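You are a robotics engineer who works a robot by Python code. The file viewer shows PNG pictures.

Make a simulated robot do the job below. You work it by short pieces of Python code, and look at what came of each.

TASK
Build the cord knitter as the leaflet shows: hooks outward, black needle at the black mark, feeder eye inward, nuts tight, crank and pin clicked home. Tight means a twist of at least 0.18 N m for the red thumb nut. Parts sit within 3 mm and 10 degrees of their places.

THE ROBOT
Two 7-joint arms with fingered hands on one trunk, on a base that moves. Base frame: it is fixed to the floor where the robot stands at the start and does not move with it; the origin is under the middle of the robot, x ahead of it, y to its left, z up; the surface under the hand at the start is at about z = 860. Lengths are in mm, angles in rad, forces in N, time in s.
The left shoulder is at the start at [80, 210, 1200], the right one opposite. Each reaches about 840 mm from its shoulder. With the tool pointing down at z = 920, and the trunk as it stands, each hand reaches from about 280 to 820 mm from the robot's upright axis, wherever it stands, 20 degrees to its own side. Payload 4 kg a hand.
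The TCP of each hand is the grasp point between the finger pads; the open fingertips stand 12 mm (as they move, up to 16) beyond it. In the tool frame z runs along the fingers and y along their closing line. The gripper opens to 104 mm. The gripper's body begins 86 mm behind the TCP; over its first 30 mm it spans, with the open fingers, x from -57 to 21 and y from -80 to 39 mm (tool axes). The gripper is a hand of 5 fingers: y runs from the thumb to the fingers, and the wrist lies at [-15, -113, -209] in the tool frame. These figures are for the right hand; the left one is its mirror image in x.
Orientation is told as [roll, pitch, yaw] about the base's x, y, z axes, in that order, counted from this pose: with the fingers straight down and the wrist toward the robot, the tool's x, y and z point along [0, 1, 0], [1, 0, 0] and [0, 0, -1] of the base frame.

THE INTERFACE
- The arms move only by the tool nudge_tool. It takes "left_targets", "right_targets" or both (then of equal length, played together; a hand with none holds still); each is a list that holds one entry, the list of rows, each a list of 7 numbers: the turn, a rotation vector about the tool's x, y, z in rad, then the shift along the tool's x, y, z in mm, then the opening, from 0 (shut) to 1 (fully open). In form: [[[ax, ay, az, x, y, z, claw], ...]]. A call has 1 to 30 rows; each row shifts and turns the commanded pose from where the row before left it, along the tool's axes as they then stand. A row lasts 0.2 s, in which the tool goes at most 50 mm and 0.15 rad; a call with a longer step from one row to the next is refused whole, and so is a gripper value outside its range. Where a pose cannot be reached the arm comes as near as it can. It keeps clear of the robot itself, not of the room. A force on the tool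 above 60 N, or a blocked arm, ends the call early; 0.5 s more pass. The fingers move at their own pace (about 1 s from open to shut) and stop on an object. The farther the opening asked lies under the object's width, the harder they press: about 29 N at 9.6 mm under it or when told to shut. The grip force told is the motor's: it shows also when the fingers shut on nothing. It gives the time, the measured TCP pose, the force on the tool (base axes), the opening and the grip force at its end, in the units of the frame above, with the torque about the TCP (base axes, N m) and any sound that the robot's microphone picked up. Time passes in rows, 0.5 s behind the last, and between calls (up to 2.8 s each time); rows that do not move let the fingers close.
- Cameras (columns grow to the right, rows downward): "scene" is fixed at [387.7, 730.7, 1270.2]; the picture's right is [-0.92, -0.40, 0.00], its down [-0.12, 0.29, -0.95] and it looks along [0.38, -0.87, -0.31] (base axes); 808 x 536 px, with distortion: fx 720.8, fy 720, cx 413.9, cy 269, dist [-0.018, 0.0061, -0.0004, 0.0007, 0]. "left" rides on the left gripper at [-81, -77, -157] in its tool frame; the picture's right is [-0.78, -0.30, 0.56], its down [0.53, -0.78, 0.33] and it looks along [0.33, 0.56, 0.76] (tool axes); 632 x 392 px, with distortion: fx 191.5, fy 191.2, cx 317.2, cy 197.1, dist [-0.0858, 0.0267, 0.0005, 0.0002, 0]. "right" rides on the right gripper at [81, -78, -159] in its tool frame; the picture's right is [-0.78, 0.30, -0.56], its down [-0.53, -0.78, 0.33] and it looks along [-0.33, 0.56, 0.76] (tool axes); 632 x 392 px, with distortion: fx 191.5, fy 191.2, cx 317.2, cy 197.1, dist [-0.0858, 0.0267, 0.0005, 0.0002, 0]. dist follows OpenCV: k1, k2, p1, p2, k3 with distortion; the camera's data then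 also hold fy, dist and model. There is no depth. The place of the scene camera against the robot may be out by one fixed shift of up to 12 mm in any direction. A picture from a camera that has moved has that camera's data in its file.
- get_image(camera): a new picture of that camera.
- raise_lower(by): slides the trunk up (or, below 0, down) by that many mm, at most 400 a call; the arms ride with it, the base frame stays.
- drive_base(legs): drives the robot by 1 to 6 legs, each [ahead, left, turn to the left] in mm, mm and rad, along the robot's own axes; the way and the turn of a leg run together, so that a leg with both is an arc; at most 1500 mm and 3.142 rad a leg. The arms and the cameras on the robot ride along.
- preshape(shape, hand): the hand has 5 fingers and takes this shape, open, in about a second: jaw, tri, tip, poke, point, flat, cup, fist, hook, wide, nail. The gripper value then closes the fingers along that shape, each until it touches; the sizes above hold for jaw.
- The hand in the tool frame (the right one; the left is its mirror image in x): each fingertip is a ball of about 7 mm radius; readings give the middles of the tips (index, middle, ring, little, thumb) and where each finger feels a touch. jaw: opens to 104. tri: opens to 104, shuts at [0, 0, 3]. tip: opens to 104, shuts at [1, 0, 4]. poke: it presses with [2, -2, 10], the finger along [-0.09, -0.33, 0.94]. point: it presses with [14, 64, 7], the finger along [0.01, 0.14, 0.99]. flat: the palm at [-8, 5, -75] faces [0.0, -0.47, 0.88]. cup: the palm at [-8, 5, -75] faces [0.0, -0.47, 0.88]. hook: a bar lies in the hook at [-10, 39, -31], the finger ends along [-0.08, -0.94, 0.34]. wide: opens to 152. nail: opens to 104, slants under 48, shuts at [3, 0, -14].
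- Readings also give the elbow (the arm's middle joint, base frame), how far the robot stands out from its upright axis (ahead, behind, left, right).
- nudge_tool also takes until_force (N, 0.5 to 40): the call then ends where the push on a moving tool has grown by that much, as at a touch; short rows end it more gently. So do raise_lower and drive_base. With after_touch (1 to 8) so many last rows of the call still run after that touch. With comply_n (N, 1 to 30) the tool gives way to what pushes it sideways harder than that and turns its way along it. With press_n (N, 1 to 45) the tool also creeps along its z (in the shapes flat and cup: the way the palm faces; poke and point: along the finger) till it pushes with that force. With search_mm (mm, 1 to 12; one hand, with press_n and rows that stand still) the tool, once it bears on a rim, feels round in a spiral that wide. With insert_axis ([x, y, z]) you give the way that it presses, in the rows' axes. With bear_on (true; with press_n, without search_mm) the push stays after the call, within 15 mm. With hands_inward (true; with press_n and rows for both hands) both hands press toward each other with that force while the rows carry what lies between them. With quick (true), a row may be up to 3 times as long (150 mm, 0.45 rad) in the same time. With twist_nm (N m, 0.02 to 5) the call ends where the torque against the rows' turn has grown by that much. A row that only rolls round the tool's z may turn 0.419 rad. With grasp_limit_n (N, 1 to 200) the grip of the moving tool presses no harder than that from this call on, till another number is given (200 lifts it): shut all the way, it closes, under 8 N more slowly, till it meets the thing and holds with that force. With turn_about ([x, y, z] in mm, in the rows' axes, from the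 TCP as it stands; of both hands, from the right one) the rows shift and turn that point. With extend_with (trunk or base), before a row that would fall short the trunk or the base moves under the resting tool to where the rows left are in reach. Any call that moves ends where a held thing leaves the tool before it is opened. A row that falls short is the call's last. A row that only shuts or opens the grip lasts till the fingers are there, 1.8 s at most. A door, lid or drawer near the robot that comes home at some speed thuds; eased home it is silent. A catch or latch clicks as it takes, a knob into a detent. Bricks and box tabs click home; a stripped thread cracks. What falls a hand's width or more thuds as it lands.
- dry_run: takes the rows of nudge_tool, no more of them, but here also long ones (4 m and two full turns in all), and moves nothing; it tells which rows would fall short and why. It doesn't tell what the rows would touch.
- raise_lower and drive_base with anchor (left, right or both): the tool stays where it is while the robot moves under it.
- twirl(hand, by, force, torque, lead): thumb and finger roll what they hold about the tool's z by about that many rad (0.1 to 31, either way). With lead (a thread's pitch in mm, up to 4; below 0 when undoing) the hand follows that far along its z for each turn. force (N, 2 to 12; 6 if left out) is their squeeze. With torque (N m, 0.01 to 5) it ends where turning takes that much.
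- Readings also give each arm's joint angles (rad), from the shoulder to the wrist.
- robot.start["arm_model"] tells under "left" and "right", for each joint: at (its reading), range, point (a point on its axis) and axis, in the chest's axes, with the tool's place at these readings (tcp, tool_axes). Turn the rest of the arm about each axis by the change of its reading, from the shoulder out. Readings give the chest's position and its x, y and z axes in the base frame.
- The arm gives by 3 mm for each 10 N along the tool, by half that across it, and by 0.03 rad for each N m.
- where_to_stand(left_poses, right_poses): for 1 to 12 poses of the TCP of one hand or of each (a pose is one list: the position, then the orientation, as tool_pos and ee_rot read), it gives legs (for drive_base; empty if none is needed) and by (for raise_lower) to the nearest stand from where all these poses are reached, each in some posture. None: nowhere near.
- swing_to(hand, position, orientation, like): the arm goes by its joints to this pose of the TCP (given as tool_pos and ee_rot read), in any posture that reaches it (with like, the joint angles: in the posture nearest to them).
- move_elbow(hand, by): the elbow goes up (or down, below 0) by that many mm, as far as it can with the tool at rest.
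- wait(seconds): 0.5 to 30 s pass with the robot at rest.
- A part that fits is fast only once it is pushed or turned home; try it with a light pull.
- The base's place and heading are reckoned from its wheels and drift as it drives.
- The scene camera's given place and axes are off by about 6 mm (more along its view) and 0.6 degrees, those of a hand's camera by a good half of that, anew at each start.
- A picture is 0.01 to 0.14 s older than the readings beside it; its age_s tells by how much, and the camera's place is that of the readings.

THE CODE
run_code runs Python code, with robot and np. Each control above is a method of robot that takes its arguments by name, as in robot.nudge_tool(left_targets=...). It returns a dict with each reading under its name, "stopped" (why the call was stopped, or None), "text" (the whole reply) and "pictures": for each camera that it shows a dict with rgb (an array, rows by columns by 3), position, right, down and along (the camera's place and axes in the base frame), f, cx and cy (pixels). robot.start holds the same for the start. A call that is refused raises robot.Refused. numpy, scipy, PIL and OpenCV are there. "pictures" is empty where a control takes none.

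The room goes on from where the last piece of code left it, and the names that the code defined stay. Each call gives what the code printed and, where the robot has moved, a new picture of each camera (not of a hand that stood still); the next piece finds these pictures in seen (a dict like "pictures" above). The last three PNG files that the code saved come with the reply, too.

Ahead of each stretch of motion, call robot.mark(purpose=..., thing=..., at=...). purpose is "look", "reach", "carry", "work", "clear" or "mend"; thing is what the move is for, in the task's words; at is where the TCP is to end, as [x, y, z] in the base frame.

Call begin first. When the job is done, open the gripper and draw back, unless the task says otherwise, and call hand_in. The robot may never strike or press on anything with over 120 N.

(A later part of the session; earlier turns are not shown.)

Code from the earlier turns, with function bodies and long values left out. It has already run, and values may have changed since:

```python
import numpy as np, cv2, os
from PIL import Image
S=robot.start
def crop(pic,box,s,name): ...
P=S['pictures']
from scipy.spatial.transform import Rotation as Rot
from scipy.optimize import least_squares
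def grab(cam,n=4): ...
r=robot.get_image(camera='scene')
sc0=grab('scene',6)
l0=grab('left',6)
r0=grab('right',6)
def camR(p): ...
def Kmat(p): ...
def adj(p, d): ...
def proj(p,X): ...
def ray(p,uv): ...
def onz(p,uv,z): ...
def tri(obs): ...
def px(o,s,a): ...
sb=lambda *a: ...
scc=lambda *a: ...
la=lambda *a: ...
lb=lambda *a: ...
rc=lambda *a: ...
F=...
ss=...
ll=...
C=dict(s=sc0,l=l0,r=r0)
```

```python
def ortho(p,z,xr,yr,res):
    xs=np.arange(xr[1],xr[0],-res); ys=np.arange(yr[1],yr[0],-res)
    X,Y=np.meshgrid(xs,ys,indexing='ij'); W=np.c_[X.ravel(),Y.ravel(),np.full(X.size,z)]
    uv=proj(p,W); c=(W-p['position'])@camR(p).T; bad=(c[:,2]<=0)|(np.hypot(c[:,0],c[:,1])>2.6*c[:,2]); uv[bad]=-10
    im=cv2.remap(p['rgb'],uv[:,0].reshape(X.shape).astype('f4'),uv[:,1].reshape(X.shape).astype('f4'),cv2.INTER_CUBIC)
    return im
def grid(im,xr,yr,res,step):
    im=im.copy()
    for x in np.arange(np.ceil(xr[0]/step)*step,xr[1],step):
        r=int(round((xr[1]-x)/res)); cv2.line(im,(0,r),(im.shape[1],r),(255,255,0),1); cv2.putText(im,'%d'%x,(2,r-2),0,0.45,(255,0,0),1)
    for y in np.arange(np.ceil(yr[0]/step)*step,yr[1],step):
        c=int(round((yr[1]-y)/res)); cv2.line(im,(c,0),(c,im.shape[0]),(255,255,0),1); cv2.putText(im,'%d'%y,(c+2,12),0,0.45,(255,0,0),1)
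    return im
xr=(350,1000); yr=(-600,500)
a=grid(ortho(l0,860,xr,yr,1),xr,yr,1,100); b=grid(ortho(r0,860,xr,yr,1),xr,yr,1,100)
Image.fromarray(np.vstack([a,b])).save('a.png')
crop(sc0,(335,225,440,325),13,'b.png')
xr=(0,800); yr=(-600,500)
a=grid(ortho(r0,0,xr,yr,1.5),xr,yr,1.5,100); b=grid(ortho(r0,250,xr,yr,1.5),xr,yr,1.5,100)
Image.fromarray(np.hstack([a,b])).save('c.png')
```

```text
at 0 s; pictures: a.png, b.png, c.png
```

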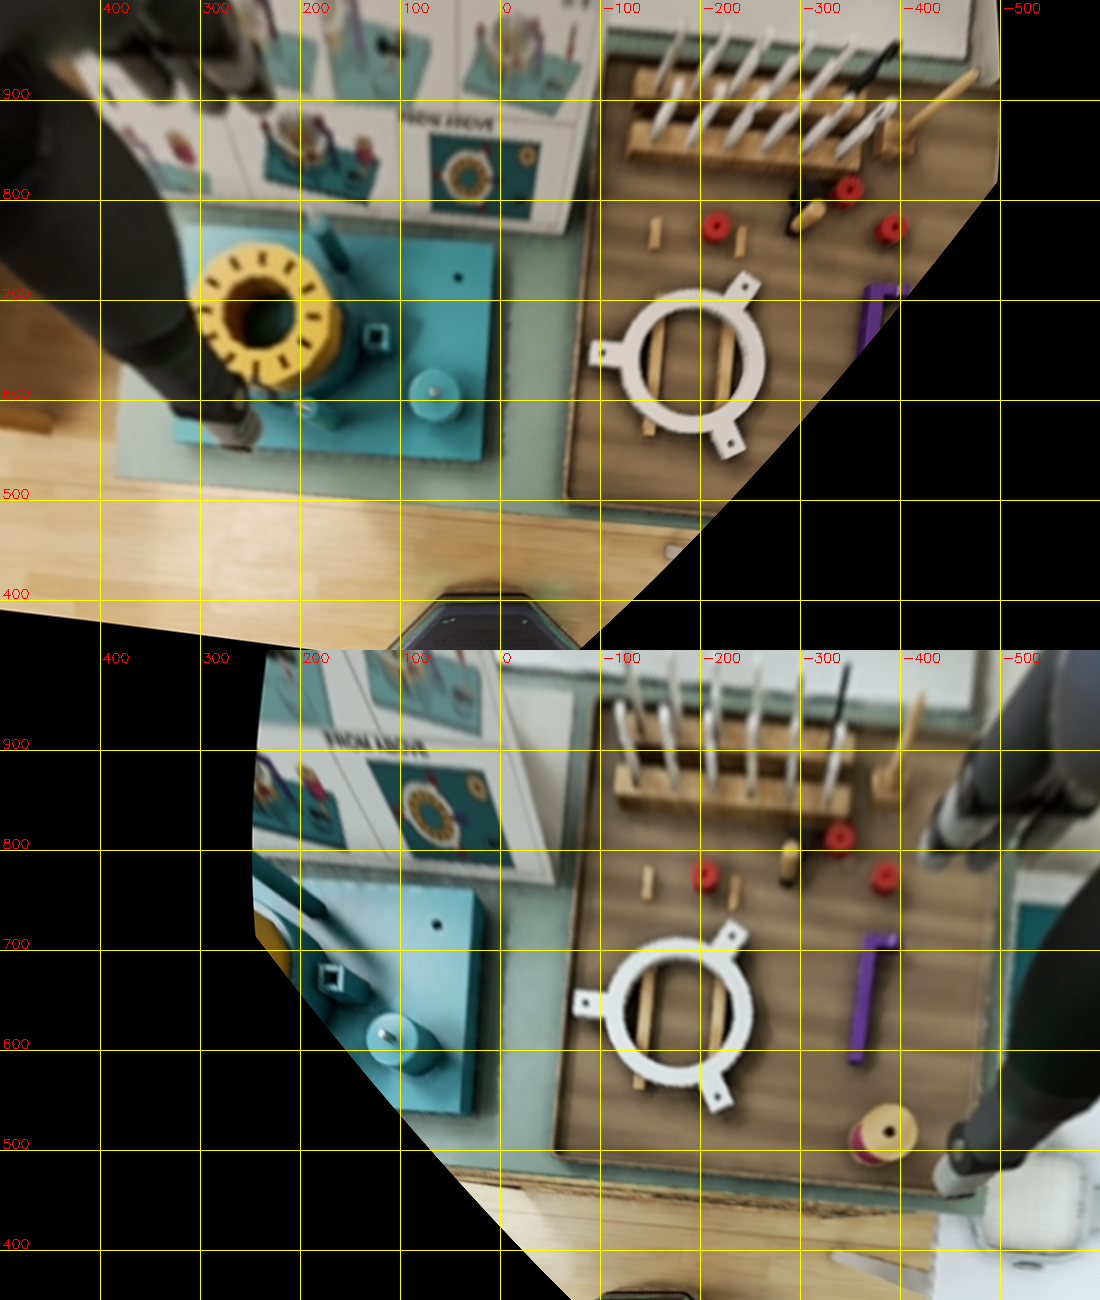

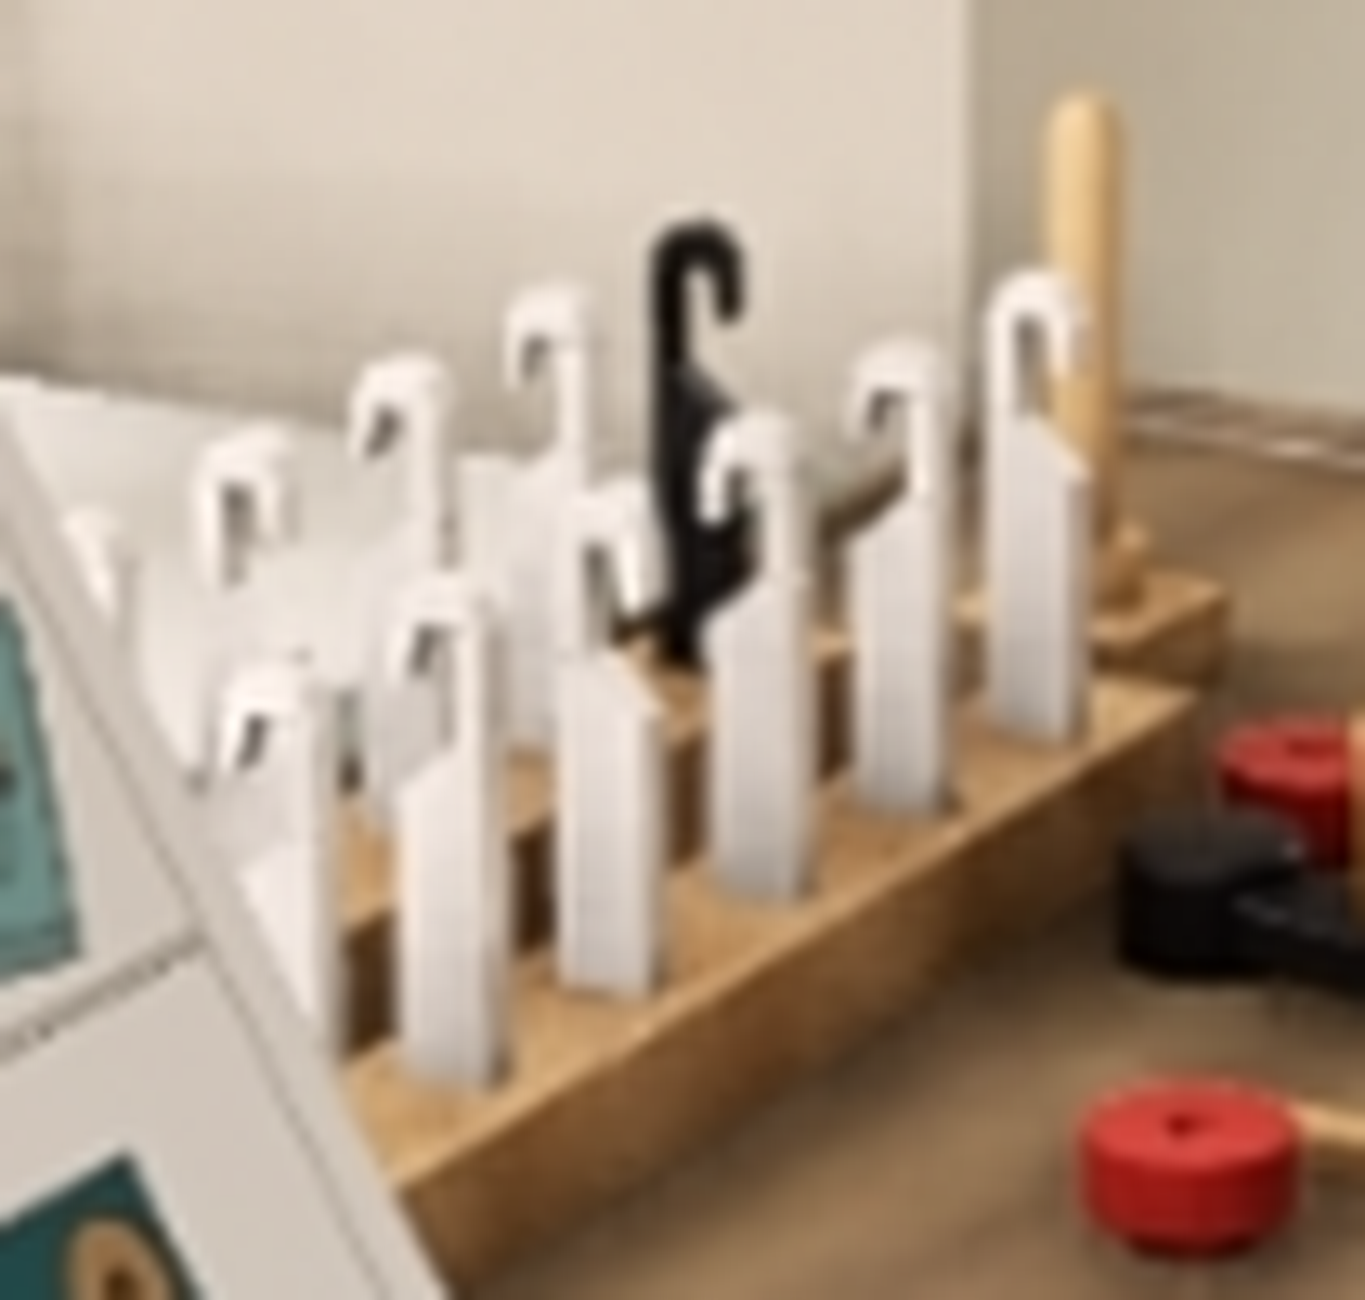

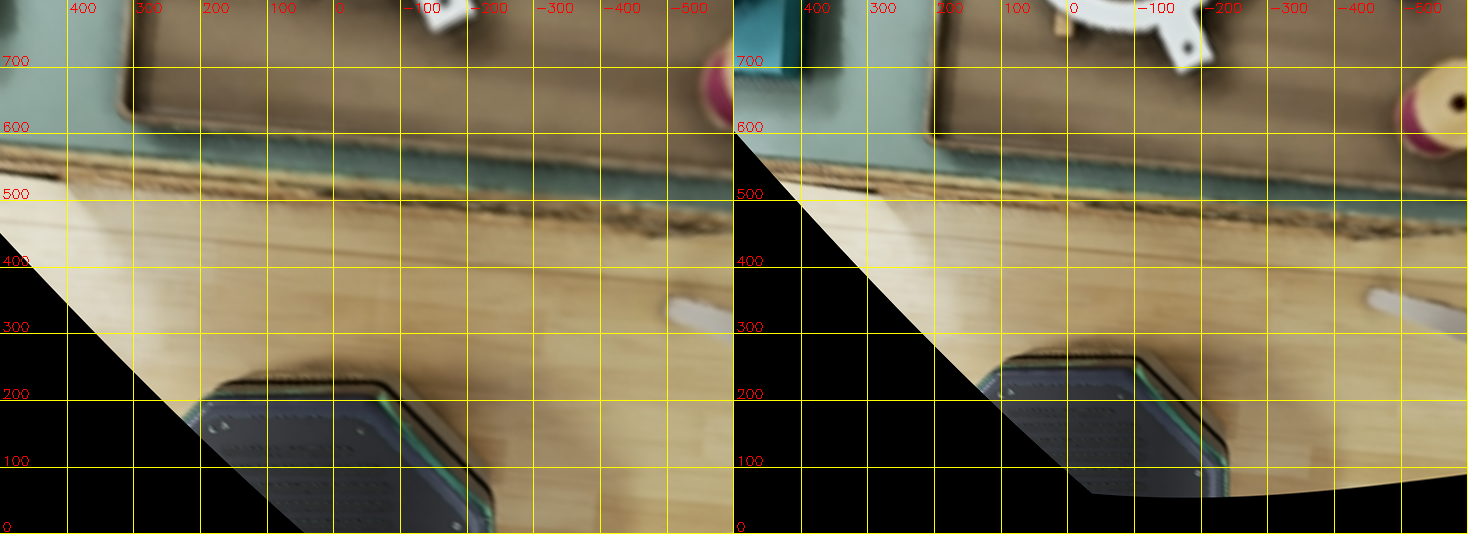

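```python
R0=np.array([[0,1,0],[1,0,0],[0,0,-1.]]).T
def Rm(rpy): return Rot.from_euler('xyz',rpy).as_matrix()@R0
def rpy(R): return Rot.from_matrix(R@R0.T).as_euler('xyz')
def Ryaw(deg): return Rm([0,0,np.radians(deg)])
AM=S['arm_model']
def fk(h,q,full=False):
    m=AM[h]; R=np.eye(3); t=np.zeros(3); pts=[]; axs=[]
    for i in range(7):
        a=np.array(m['axis'][i]); a=a/np.linalg.norm(a); p=np.array(m['point'][i])
        pts.append(R@p+t); axs.append(R@a)
        Ri=Rot.from_rotvec(a*(q[i]-m['at'][i])).as_matrix()
        t=R@(p-Ri@p)+t; R=R@Ri
    P=R@np.array(m['tcp'])+t; Q=R@np.array(m['tool_axes']).T
    return (P,Q,np.array(pts),np.array(axs)) if full else (P,Q)
def ik(h,P,R,q0,chest,margin=0.05):
    lo,hi=np.array(AM[h]['range']).T; lo=lo+margin; hi=hi-margin
    Pl=np.array(P)-chest
    def f(q):
        p,Q=fk(h,q); return np.r_[(p-Pl),300*Rot.from_matrix(Q@R.T).as_rotvec(),0.5*(q-q0)]
    def J(q):
        p,Q,pts,axs=fk(h,q,True); return np.vstack([np.cross(axs,p-pts).T,300*axs.T,0.5*np.eye(7)])
    s=least_squares(f,np.clip(q0,lo+1e-3,hi-1e-3),J,bounds=(lo,hi),max_nfev=60)
    return s.x,np.linalg.norm(s.fun[:6])
print(fk('right',S['right_joint angles']))
def rows_between(p0,Ra,p1,Rb,n,claw):
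    rv=Rot.from_matrix(Ra.T@Rb).as_rotvec()/n; rows=[]; R=Ra
    for i in range(n):
        rows.append(list(rv)+list(R.T@(np.array(p1)-p0)/n)+[claw]); R=R@Rot.from_rotvec(rv).as_matrix()
    return rows
p0=np.array(S['right_tool_pos']); Ra=Rm(S['right_ee_rot'])
d=robot.dry_run(right_targets=[rows_between(p0,Ra,[720,-300,910],Ryaw(90),3,0.5)]); print(d)
d=robot.dry_run(right_targets=[rows_between(p0,Ra,[720,-300,910],Ryaw(-90),3,0.5)]); print(d)
for h in ['right','left']:
  for name,P_ in [('rackR',[890,-335,905]),('rackL',[910,-150,905]),('cyl',[657,205,970])]:
    chest=np.array([170,0,1200.]); out=[]
    for sgn in (1,-1):
        q=np.array(AM[h]['at']); 
        for y in range(0,sgn*271,sgn*15):
            q,e=ik(h,P_,Ryaw(y),q,chest)
            if e<1: out.append(y)
    print(h,name,sorted(set(out)))
```

```text
(array([ 497.05, -323.11,  -50.61]), array([[ 0.,  1.,  0.],
       [ 1., -0., -0.],
       [-0.,  0., -1.]]))
{'stopped': None, 'text': 'right hand would fall short: row 3 (row 3: joint 4 at its end (1 is at the shoulder); short by 73.0 mm and 0.349 rad; no clear posture reaches the last pose from here; it does with the base 200.0 mm ahead and 0.0 to the left; with extend_with the robot looks for a place from which the rows are in reach)\nright fingertips at the last pose, as now bent (base frame): [[714.0, -241.0, 908.0], [731.0, -240.0, 907.0], [748.0, -240.0, 911.0], [763.0, -242.0, 930.0], [720.0, -358.0, 909.0]]', 'right hand would fall short': 'row 3 (row 3: joint 4 at its end (1 is at the shoulder); short by 73.0 mm and 0.349 rad; no clear posture reaches the last pose from here; it does with the base 200.0 mm ahead and 0.0 to the left; with extend_with the robot looks for a place from which the rows are in reach)', 'right fingertips at the last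 pose, as now bent (base frame)': [[714.0, -241.0, 908.0], [731.0, -240.0, 907.0], [748.0, -240.0, 911.0], [763.0, -242.0, 930.0], [720.0, -358.0, 909.0]], 'pictures': {}}
{'stopped': None, 'text': 'right hand would fall short: row 3 (row 3: joint 4 at its end (1 is at the shoulder); short by 23.0 mm and 0.122 rad; no clear posture reaches the last pose from here; it does with the base 100.0 mm ahead and 0.0 to the left; it does with the tool turned by [0.367, -0.367, 0.0] rad about the base axes; with extend_with the robot looks for a place from which the rows are in reach)\nright fingertips at the last pose, as now bent (base frame): [[726.0, -357.0, 908.0], [709.0, -358.0, 907.0], [692.0, -358.0, 911.0], [677.0, -356.0, 930.0], [720.0, -240.0, 909.0]]', 'right hand would fall short': 'row 3 (row 3: joint 4 at its end (1 is at the shoulder); short by 23.0 mm and 0.122 rad; no clear posture reaches the last pose from here; it does with the base 100.0 mm ahead and 0.0 to the left; it does with the tool turned by [0.367, -0.367, 0.0] rad about the base axes; with extend_with the robot looks for a place from which the rows are in reach)', 'right fingertips at the last pose, as now bent (base frame)': [[726.0, -357.0, 908.0], [709.0, -358.0, 907.0], [692.0, -358.0, 911.0], [677.0, -356.0, 930.0], [720.0, -240.0, 909.0]], 'pictures': {}}
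right rackR [-60, -45, -30, -15, 0, 15, 30]
right rackL [-45, -30, -15, 0, 15, 30]
right cyl [-270, -45, -30, -15, 0, 15, 30, 45, 60, 75, 90, 105, 120]
left rackR []
left rackL []
left cyl [-195, -180, -165, -150, -135, -120, -105, -90, -75, -60, -45, -30, -15, 0, 15, 30, 45, 60, 75, 90, 105, 120, 135]
at 0 s; pictures: scene
```

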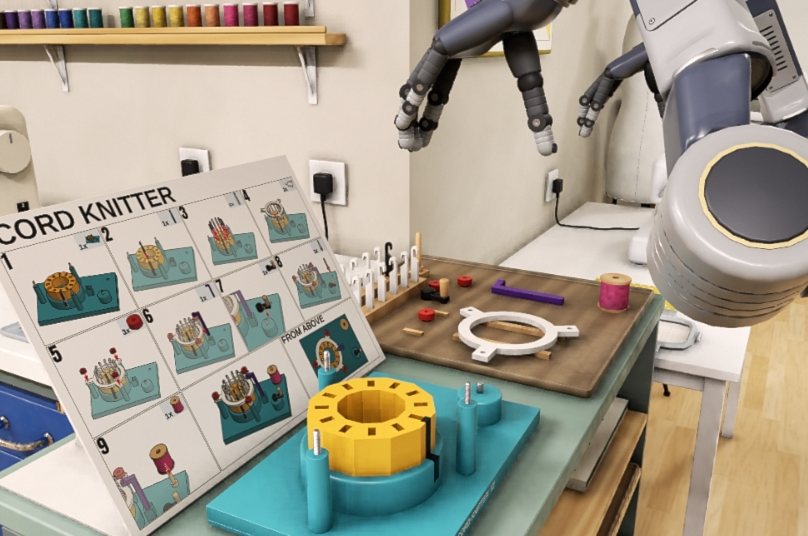

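```python
def Rz(deg): return Rot.from_euler('z',deg,degrees=True).as_matrix()
def ikw(h,P,R,q0,stand,margin=0.05):
    x,y,hd,cz=stand; Q=Rz(hd).T
    return ik(h,Q@(np.array(P,float)-[x,y,0]),Q@R,q0,np.array([6,0,cz+3.]),margin)
def yawrange(h,P_,stand,y0,step=10):
    out=[]
    q0,e=ikw(h,P_,Ryaw(y0),np.array(AM[h]['at']),stand)
    for sgn in (1,-1):
        q=q0
        for y in range(y0,y0+sgn*221,sgn*step):
            q,e=ikw(h,P_,Ryaw(y),q,stand)
            if e<1: out.append(y)
            else: break
    return (min(out),max(out)) if out else None
for stand in [(170,-106,45,1200),(170,-106,45,1130),(170,-106,45,1280),(165,-150,45,1200),(170,-80,30,1200),(165,-180,60,1200),(165,-180,60,1130),(190,-200,85,1200)]:
    print(stand,[(n,yawrange('right',P_,stand,y0)) for n,P_,y0 in [('rackR',[893,-335,905],0),('rackL',[910,-145,905],0),('cylL',[657,250,975],50),('cylF',[702,205,975],50),('cylN',[612,205,975],50)]])
# leaflet rectification
sa=lambda *a:px((0,150),3.5,a)
src=np.array([sa(0,362),sa(1020,93),sa(1329,722),sa(492,1330)],'f4')
dst=np.array([[50,50],[1450,50],[1450,1050],[50,1050]],'f4')
H=cv2.getPerspectiveTransform(src,dst)
Image.fromarray(cv2.warpPerspective(sc0['rgb'],H,(1500,1100),flags=cv2.INTER_LANCZOS4)).save('a.png')
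crop(r0,(90,0,250,120),9,'b.png')
crop(l0,(220,40,430,230),7,'c.png')
```

```text
(170, -106, 45, 1200) [('rackR', (-130, 90)), ('rackL', (-110, 110)), ('cylL', (-70, 170)), ('cylF', (-80, 170)), ('cylN', (-90, 220))]
(170, -106, 45, 1130) [('rackR', (-140, 90)), ('rackL', (-120, 110)), ('cylL', (-60, 170)), ('cylF', (-70, 170)), ('cylN', (-70, 200))]
(170, -106, 45, 1280) [('rackR', (-120, 80)), ('rackL', (-100, 100)), ('cylL', (-60, 160)), ('cylF', (-80, 160)), ('cylN', (-110, 230))]
(165, -150, 45, 1200) [('rackR', (-130, 90)), ('rackL', (-100, 110)), ('cylL', (-40, 150)), ('cylF', (-60, 150)), ('cylN', (-70, 190))]
(170, -80, 30, 1200) [('rackR', (-120, 80)), ('rackL', (-90, 90)), ('cylL', (-50, 150)), ('cylF', (-60, 140)), ('cylN', (-80, 190))]
(165, -180, 60, 1200) [('rackR', (-140, 100)), ('rackL', (-110, 110)), ('cylL', (-60, 170)), ('cylF', (-70, 170)), ('cylN', (-80, 210))]
(165, -180, 60, 1130) [('rackR', (-140, 100)), ('rackL', (-120, 120)), ('cylL', (-50, 160)), ('cylF', (-60, 170)), ('cylN', (-70, 200))]
(190, -200, 85, 1200) [('rackR', (-150, 70)), ('rackL', (-140, 120)), ('cylL', (-110, 220)), ('cylF', (-120, 230)), ('cylN', (-130, 260))]
at 0 s; pictures: a.png, b.png, c.png
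```

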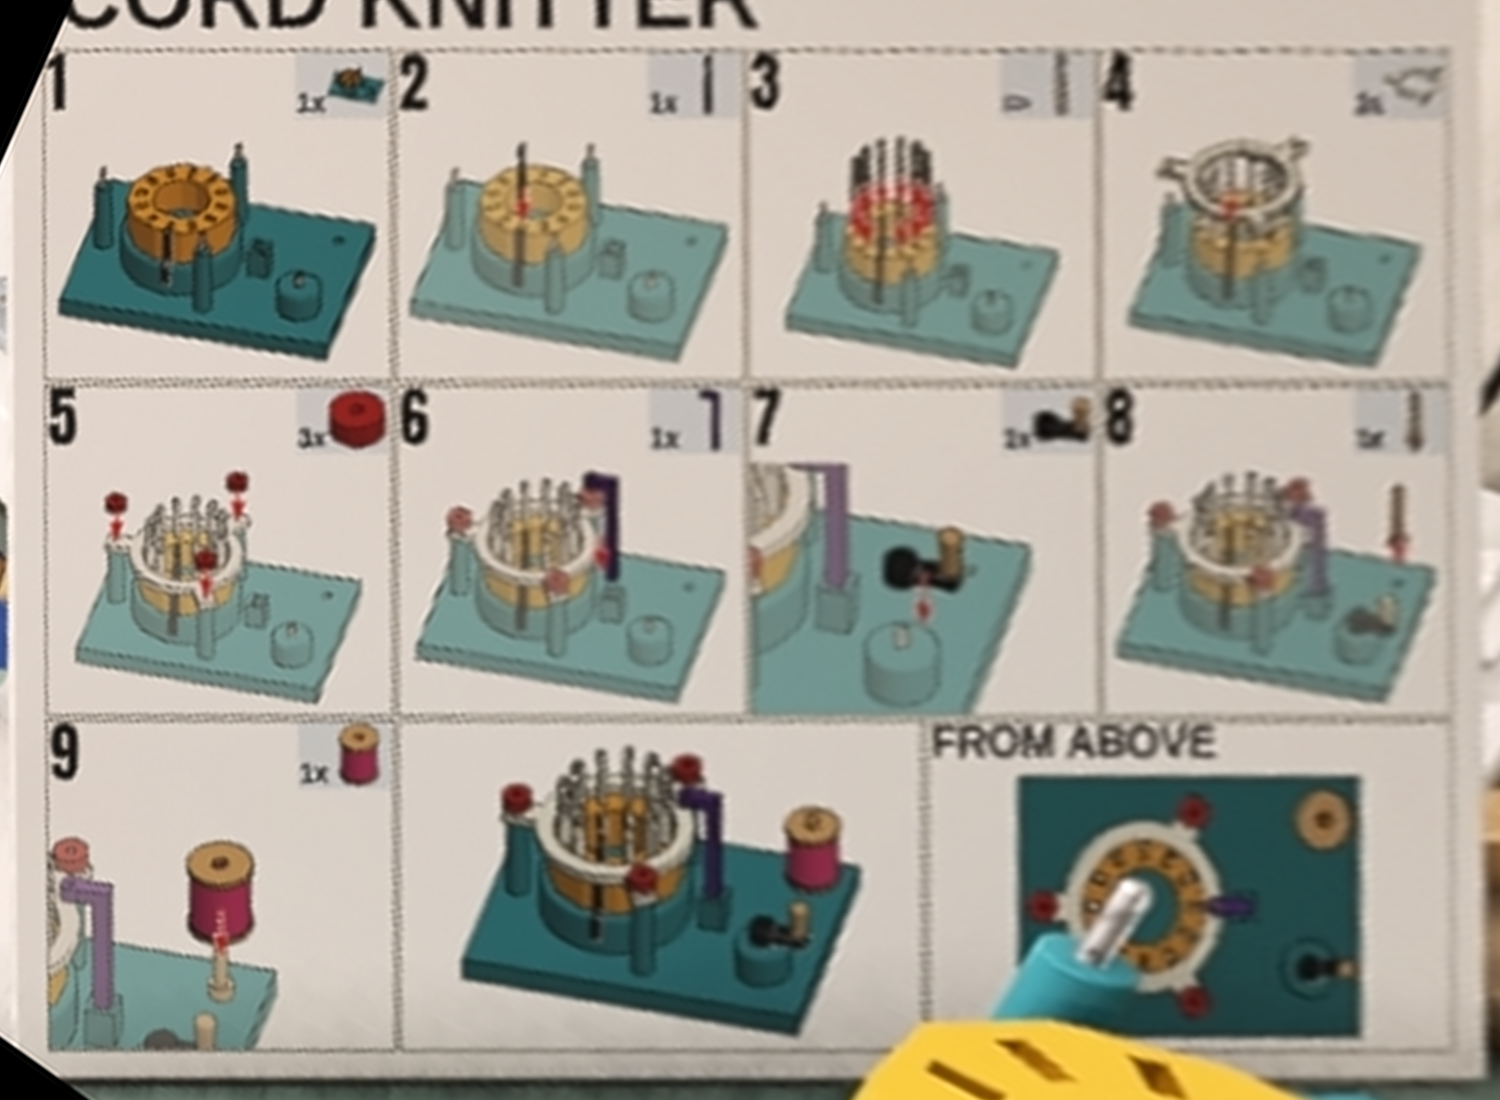

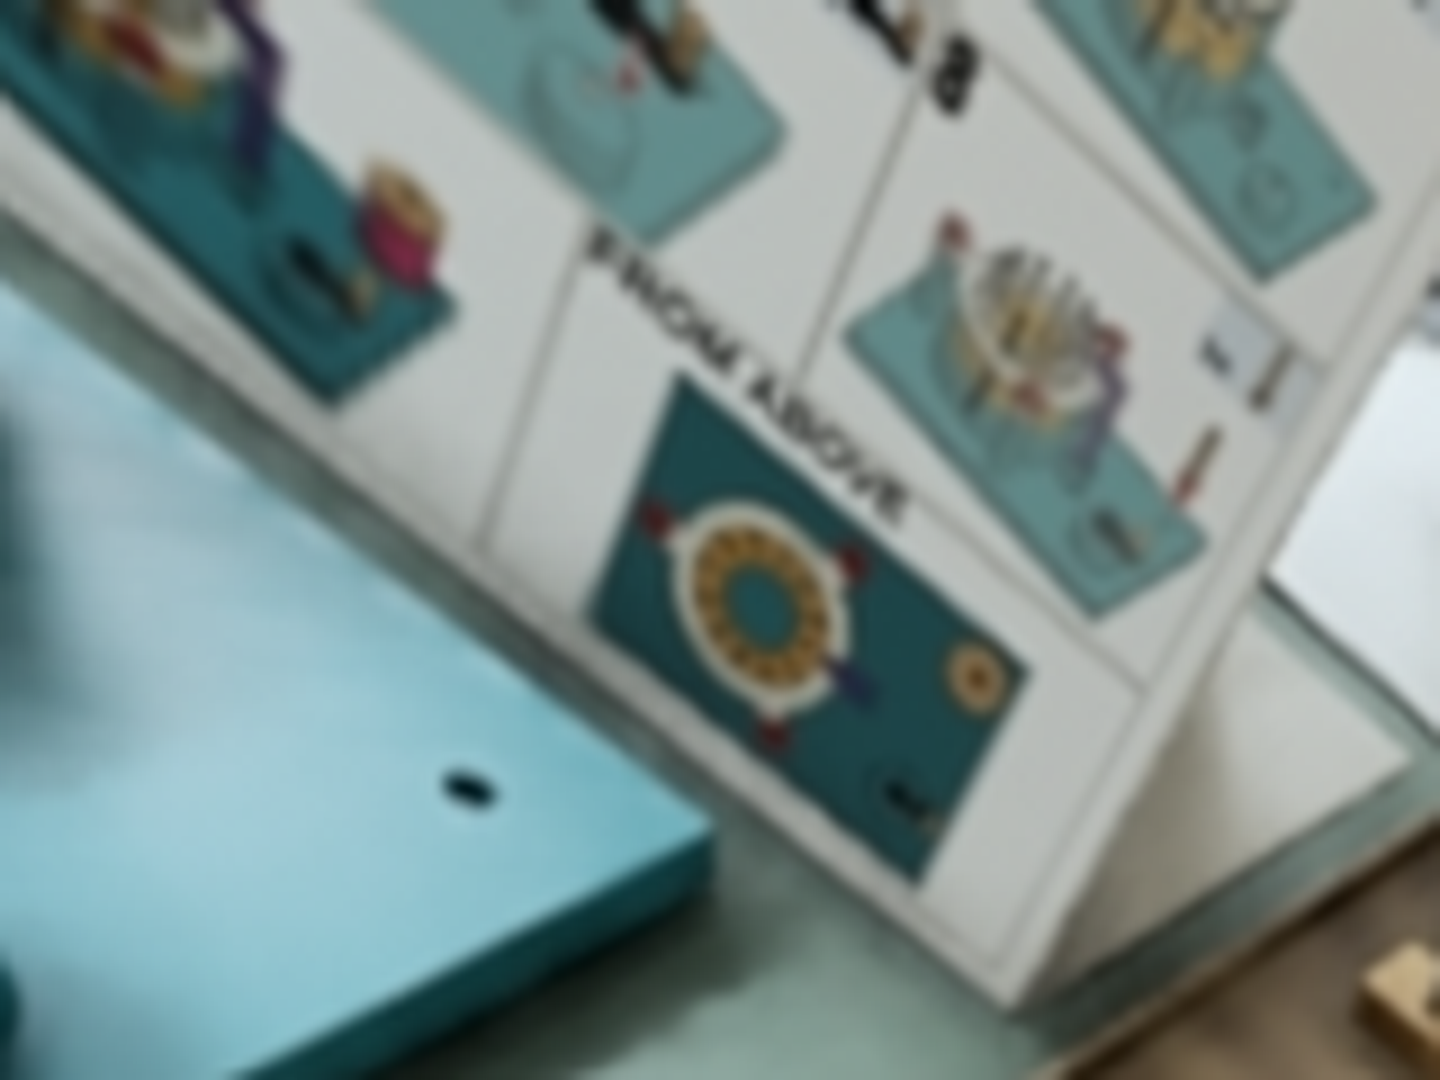

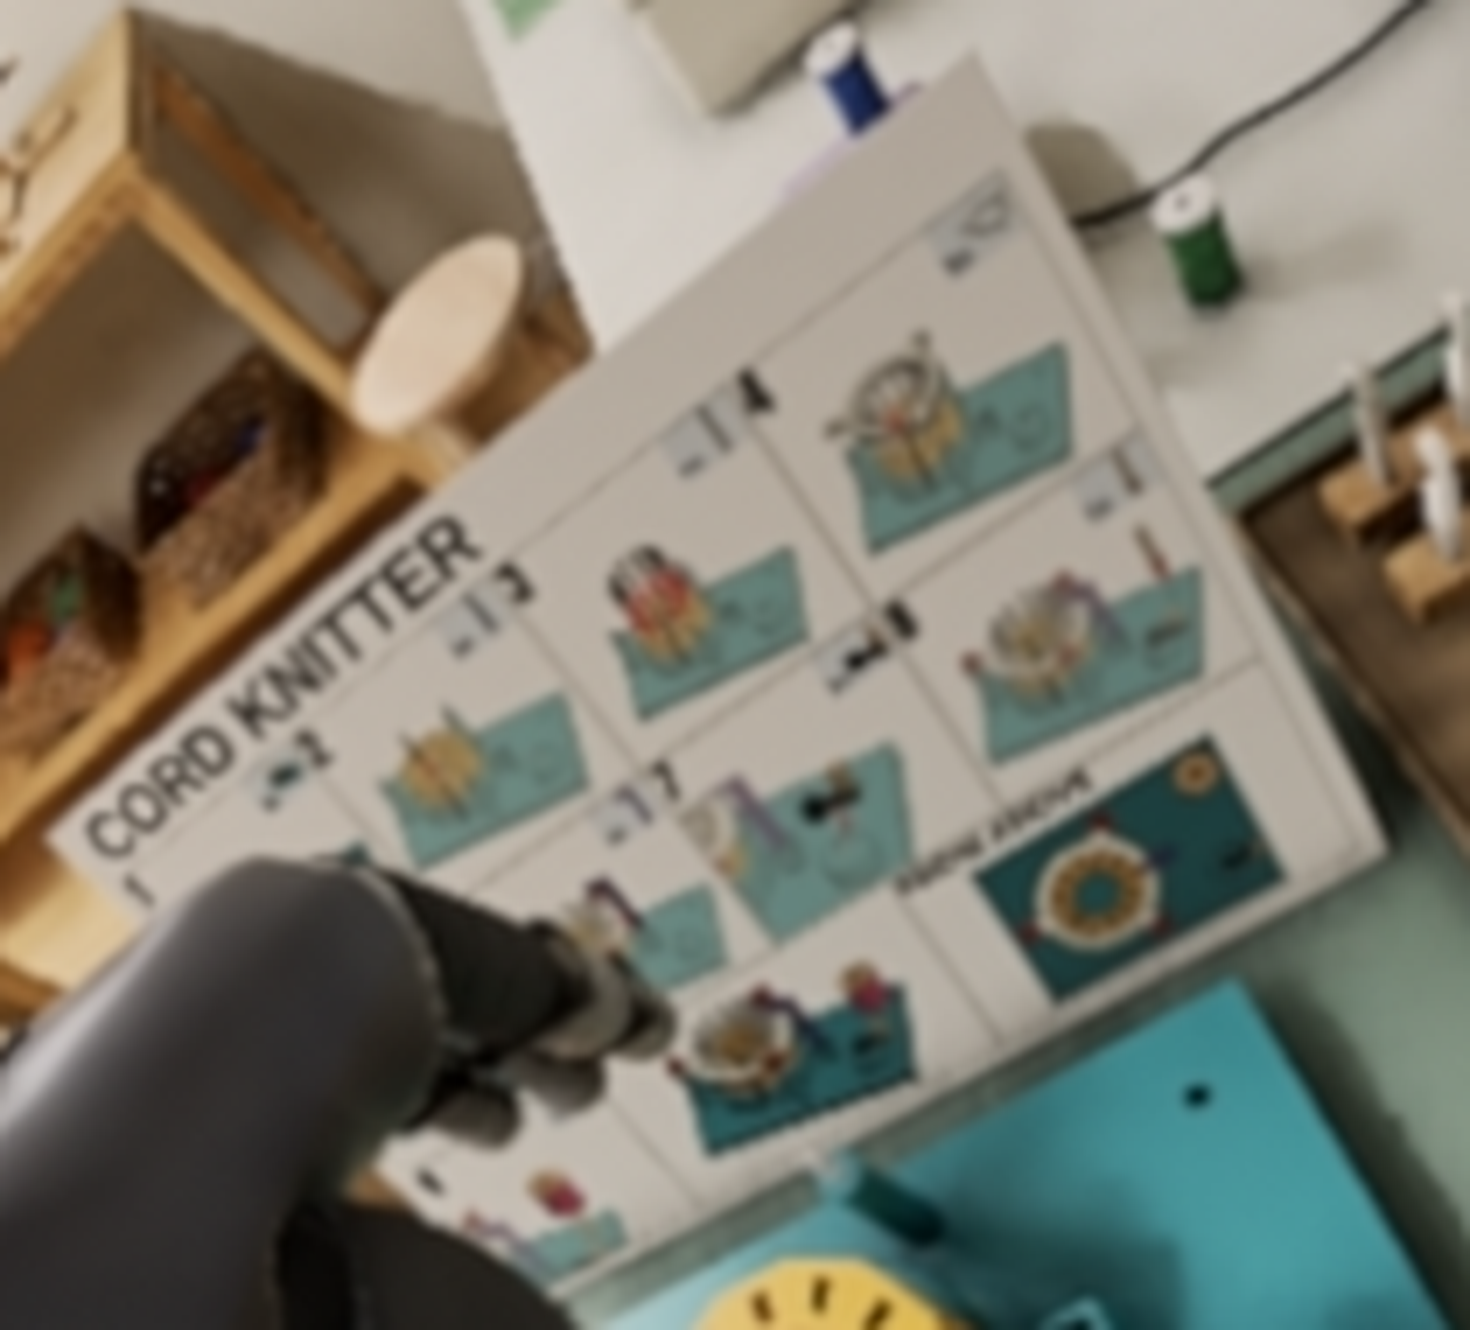

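```python
lc=lambda *a:px((220,40),7,a)
print('leaflet top right',tri([(sc0,sa(1000,18)),(l0,lc(972,55))]))
print('leaflet bottom right',tri([(sc0,sa(1351,730)),(l0,lc(1388,852)),(r0,px((90,0),9,(1012,1005)))]))
sn=lambda *a:px((335,225),13,a)
print('black top',tri([(sc0,sn(697,225)),(l0,lb(553,240)),(r0,rc(1003,383))]))
print('F5 top',tri([(sc0,sn(1035,275)),(l0,lb(660,285)),(r0,rc(962,438))]))
print('F5 bot',tri([(sc0,sn(1040,730)),(l0,lb(612,442)),(r0,rc(895,505))]))
print('F0 top',tri([(sc0,sn(275,668)),(l0,lb(148,615)),(r0,rc(642,155))]))
stand=(157,-150,55,1200)
for n,P_,y0 in [('black',[884,-330,905],0),('blackup',[884,-330,960],0),('rackL',[900,-140,905],0),('cylL',[657,250,975],50),('cylF',[702,205,975],50),('cylN',[612,205,975],50),('spool',[515,-374,890],0),('ring',[636,-182,875],0),('feeder',[680,-365,870],0)]:
    print(n,yawrange('right',P_,stand,y0))
# emulate the stand for the robot's own check
def emu(P,R,stand):
    Q=Rz(stand[2]).T; return Q@(np.array(P,float)-[stand[0],stand[1],0])+[-3.5,0.5,0],Q@R
def dry_emu(way,stand):
    rows=[]; p,R=p0,Ra
    for P_,y in way:
        p1,R1=emu(P_,Ryaw(y),stand); rows+=rows_between(p,R,p1,R1,3,0.3); p,R=p1,R1
    return robot.dry_run(right_targets=[rows])['text'].split('\n')[0]
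print(dry_emu([([884,-330,960],85),([884,-330,905],85),([884,-330,960],85),([720,-50,1020],85),([612,207,990],88)],stand))
for y in (-32,-2,148,178):
    print(y,dry_emu([([884,-330,960],85),([720,-50,1020],85),([657,205,990],y)],stand))
```

```text
leaflet top right (array([ 919.87,  -76.06, 1115.55]), [array([0.8, 1.2]), array([-0.6, -0.7])])
leaflet bottom right (array([767.01, -57.79, 860.17]), [array([ 1.3, -1.3]), array([-1.9,  0.9]), array([1.2, 1.1])])
black top (array([ 890.44, -331.23,  933.28]), [array([ 1.5, -0. ]), array([-2.3,  0.3]), array([0.2, 0.6])])
F5 top (array([ 840.3 , -326.23,  933.95]), [array([ 1.5, -0.2]), array([-2.8,  1.1]), array([0.6, 0.4])])
F5 bot (array([ 839.06, -324.7 ,  872.45]), [array([1.4, 0.1]), array([-1.8,  0.8]), array([0.6, 0. ])])
F0 top (array([ 853.07, -142.9 ,  936.92]), [array([ 1.9, -0.7]), array([-2.3,  0.7]), array([0.9, 1. ])])
black (-140, 100)
blackup (-140, 100)
rackL (-110, 110)
cylL (-60, 170)
cylF (-80, 170)
cylN (-90, 210)
spool (-100, 110)
ring (-50, 60)
feeder (-220, 40)
every row is in reach
-32 every row is in reach
-2 every row is in reach
148 every row is in reach
178 every row is in reach
at 0 s; pictures: scene
```

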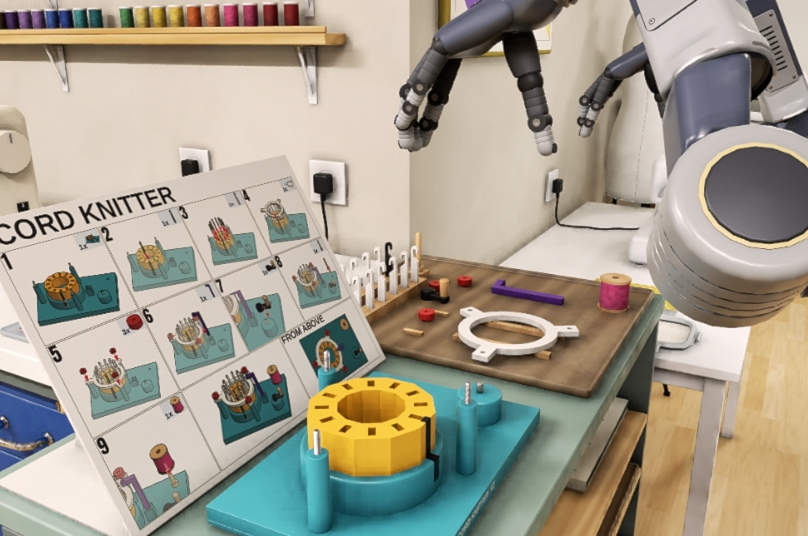

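```python
robot.mark(purpose='reach',thing='black needle',at=[711,76,1147])
th=np.radians(55); v=(th/2)/np.sin(th/2)*(Rz(-27.5)@[160.5,-150.5,0])
r=robot.drive_base(legs=[[float(v[0]),float(v[1]),float(th)]]); print(r['text'])
r=robot.preshape(shape='tip',hand='right'); print(r['text'])
last=r
```

```text
t: 2.8
left_tool_pos: [421.3, 379.1, 1183.1]
left_ee_rot: [0.001, 0.003, 0.931]
left_contact_force: [-0.8, 0.0, -0.1]
left_moment: [0.01, 0.01, 0.01]
left_gripper_width: 104.0
left_grasp_force: 0.0
left_shape: jaw
left_fingertips: [[-5.9, 58.0, 3.3], [11.5, 59.2, 4.0], [28.1, 60.1, 0.4], [43.1, 57.3, -19.0], [-0.5, -58.6, 1.7]]
left_joint angles: [0.25, 1.517, -0.7, 1.368, 0.707, -1.934, 0.632]
left_elbow: [142.1, 319.6, 1167.0]
right_tool_pos: [720.9, 58.1, 1146.9]
right_ee_rot: [0.0, 0.003, 0.933]
right_contact_force: [-0.2, 0.8, -1.1]
right_moment: [0.0, 0.01, 0.01]
right_gripper_width: 103.5
right_grasp_force: 0.2
right_shape: jaw
right_fingertips: [[4.8, 57.9, 2.8], [-10.9, 59.3, 4.3], [-28.0, 59.7, 0.0], [-42.5, 57.3, -18.1], [-0.3, -59.8, 1.7]]
right_joint angles: [0.796, 1.262, -0.487, 1.691, 0.848, -2.018, 0.243]
right_elbow: [654.9, -185.8, 1091.8]
trunk travel left (down, up): [-575.0, 265.0]
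robot x, y, heading: [157.6, -155.5, 0.934]
stands out: [659.0, 270.0, 369.0, 489.0]
chest position: [162.9, -150.6, 1198.5]
chest axes: [[0.5966, 0.8025, -0.0034], [-0.8025, 0.5967, 0.0009], [0.0028, 0.0022, 1.0]]
t: 3.7
left_tool_pos: [421.4, 378.9, 1183.2]
left_ee_rot: [0.002, 0.001, 0.931]
left_contact_force: [-0.9, 0.7, -0.6]
left_moment: [0.03, -0.03, -0.01]
left_gripper_width: 104.0
left_grasp_force: 0.0
left_shape: jaw
left_fingertips: [[-5.9, 58.0, 3.3], [11.5, 59.2, 4.0], [28.1, 60.1, 0.4], [43.1, 57.3, -19.0], [-0.5, -58.6, 1.7]]
left_joint angles: [0.25, 1.518, -0.7, 1.367, 0.707, -1.932, 0.632]
left_elbow: [140.4, 319.2, 1171.6]
right_tool_pos: [720.7, 57.7, 1146.9]
right_ee_rot: [0.002, 0.002, 0.932]
right_contact_force: [0.5, 0.1, 0.1]
right_moment: [-0.03, 0.05, -0.02]
right_gripper_width: 97.8
right_grasp_force: 0.0
right_shape: tip
right_fingertips: [[0.3, 58.2, 2.8], [-9.4, -3.0, -42.9], [-25.8, -8.0, -51.1], [-36.6, -7.8, -56.3], [-0.3, -59.8, 1.7]]
right_joint angles: [0.796, 1.262, -0.487, 1.691, 0.848, -2.016, 0.243]
right_elbow: [654.8, -184.9, 1090.2]
trunk travel left (down, up): [-575.0, 265.0]
robot x, y, heading: [157.4, -155.4, 0.933]
stands out: [658.0, 270.0, 369.0, 488.0]
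chest position: [161.3, -151.4, 1199.6]
chest axes: [[0.5971, 0.8021, -0.003], [-0.8021, 0.5971, 0.0006], [0.0023, 0.002, 1.0]]
at 4 s; pictures: scene, right, left
```

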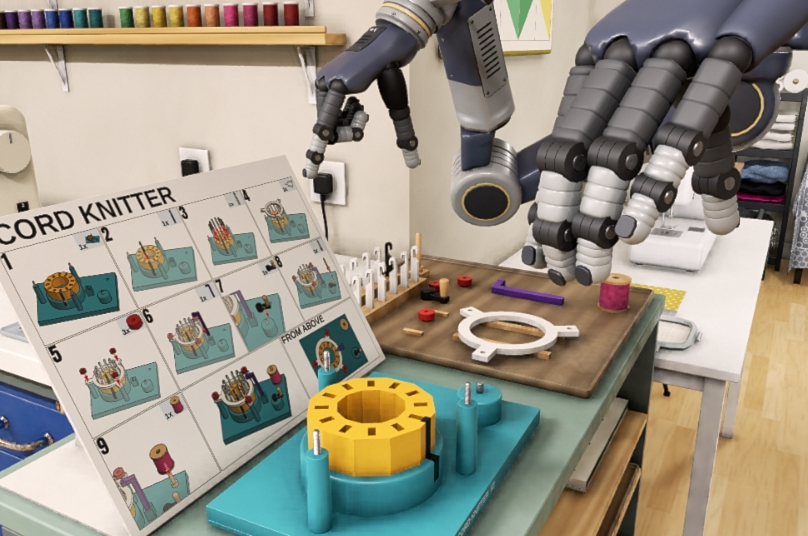

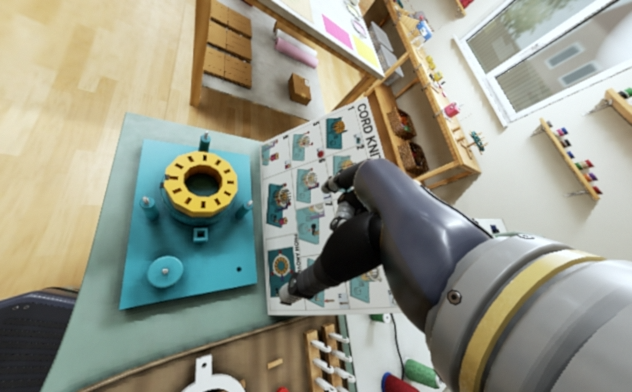

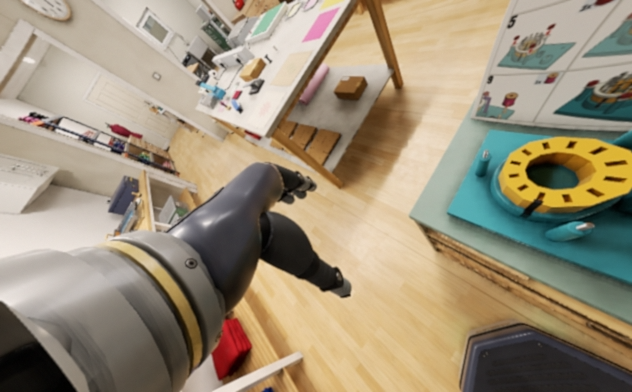

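```python
sc1=grab('scene',6); r1=grab('right',6); l1=grab('left',6)
def oview(p,z,c,half,res=0.25):
    return ortho(p,z,(c[0]-half,c[0]+half),(c[1]-half,c[1]+half),res)
ims=[oview(p,944,(657,205),80) for p in (sc0,l0,r1,l1)]
Image.fromarray(np.vstack([np.hstack(ims[:2]),np.hstack(ims[2:])])).save('a.png')
crop(r1,(110,120,280,320),7,'b.png')
crop(r1,(170,300,380,392),7,'c.png')
```

```text
at 15 s; pictures: a.png, b.png, c.png
```

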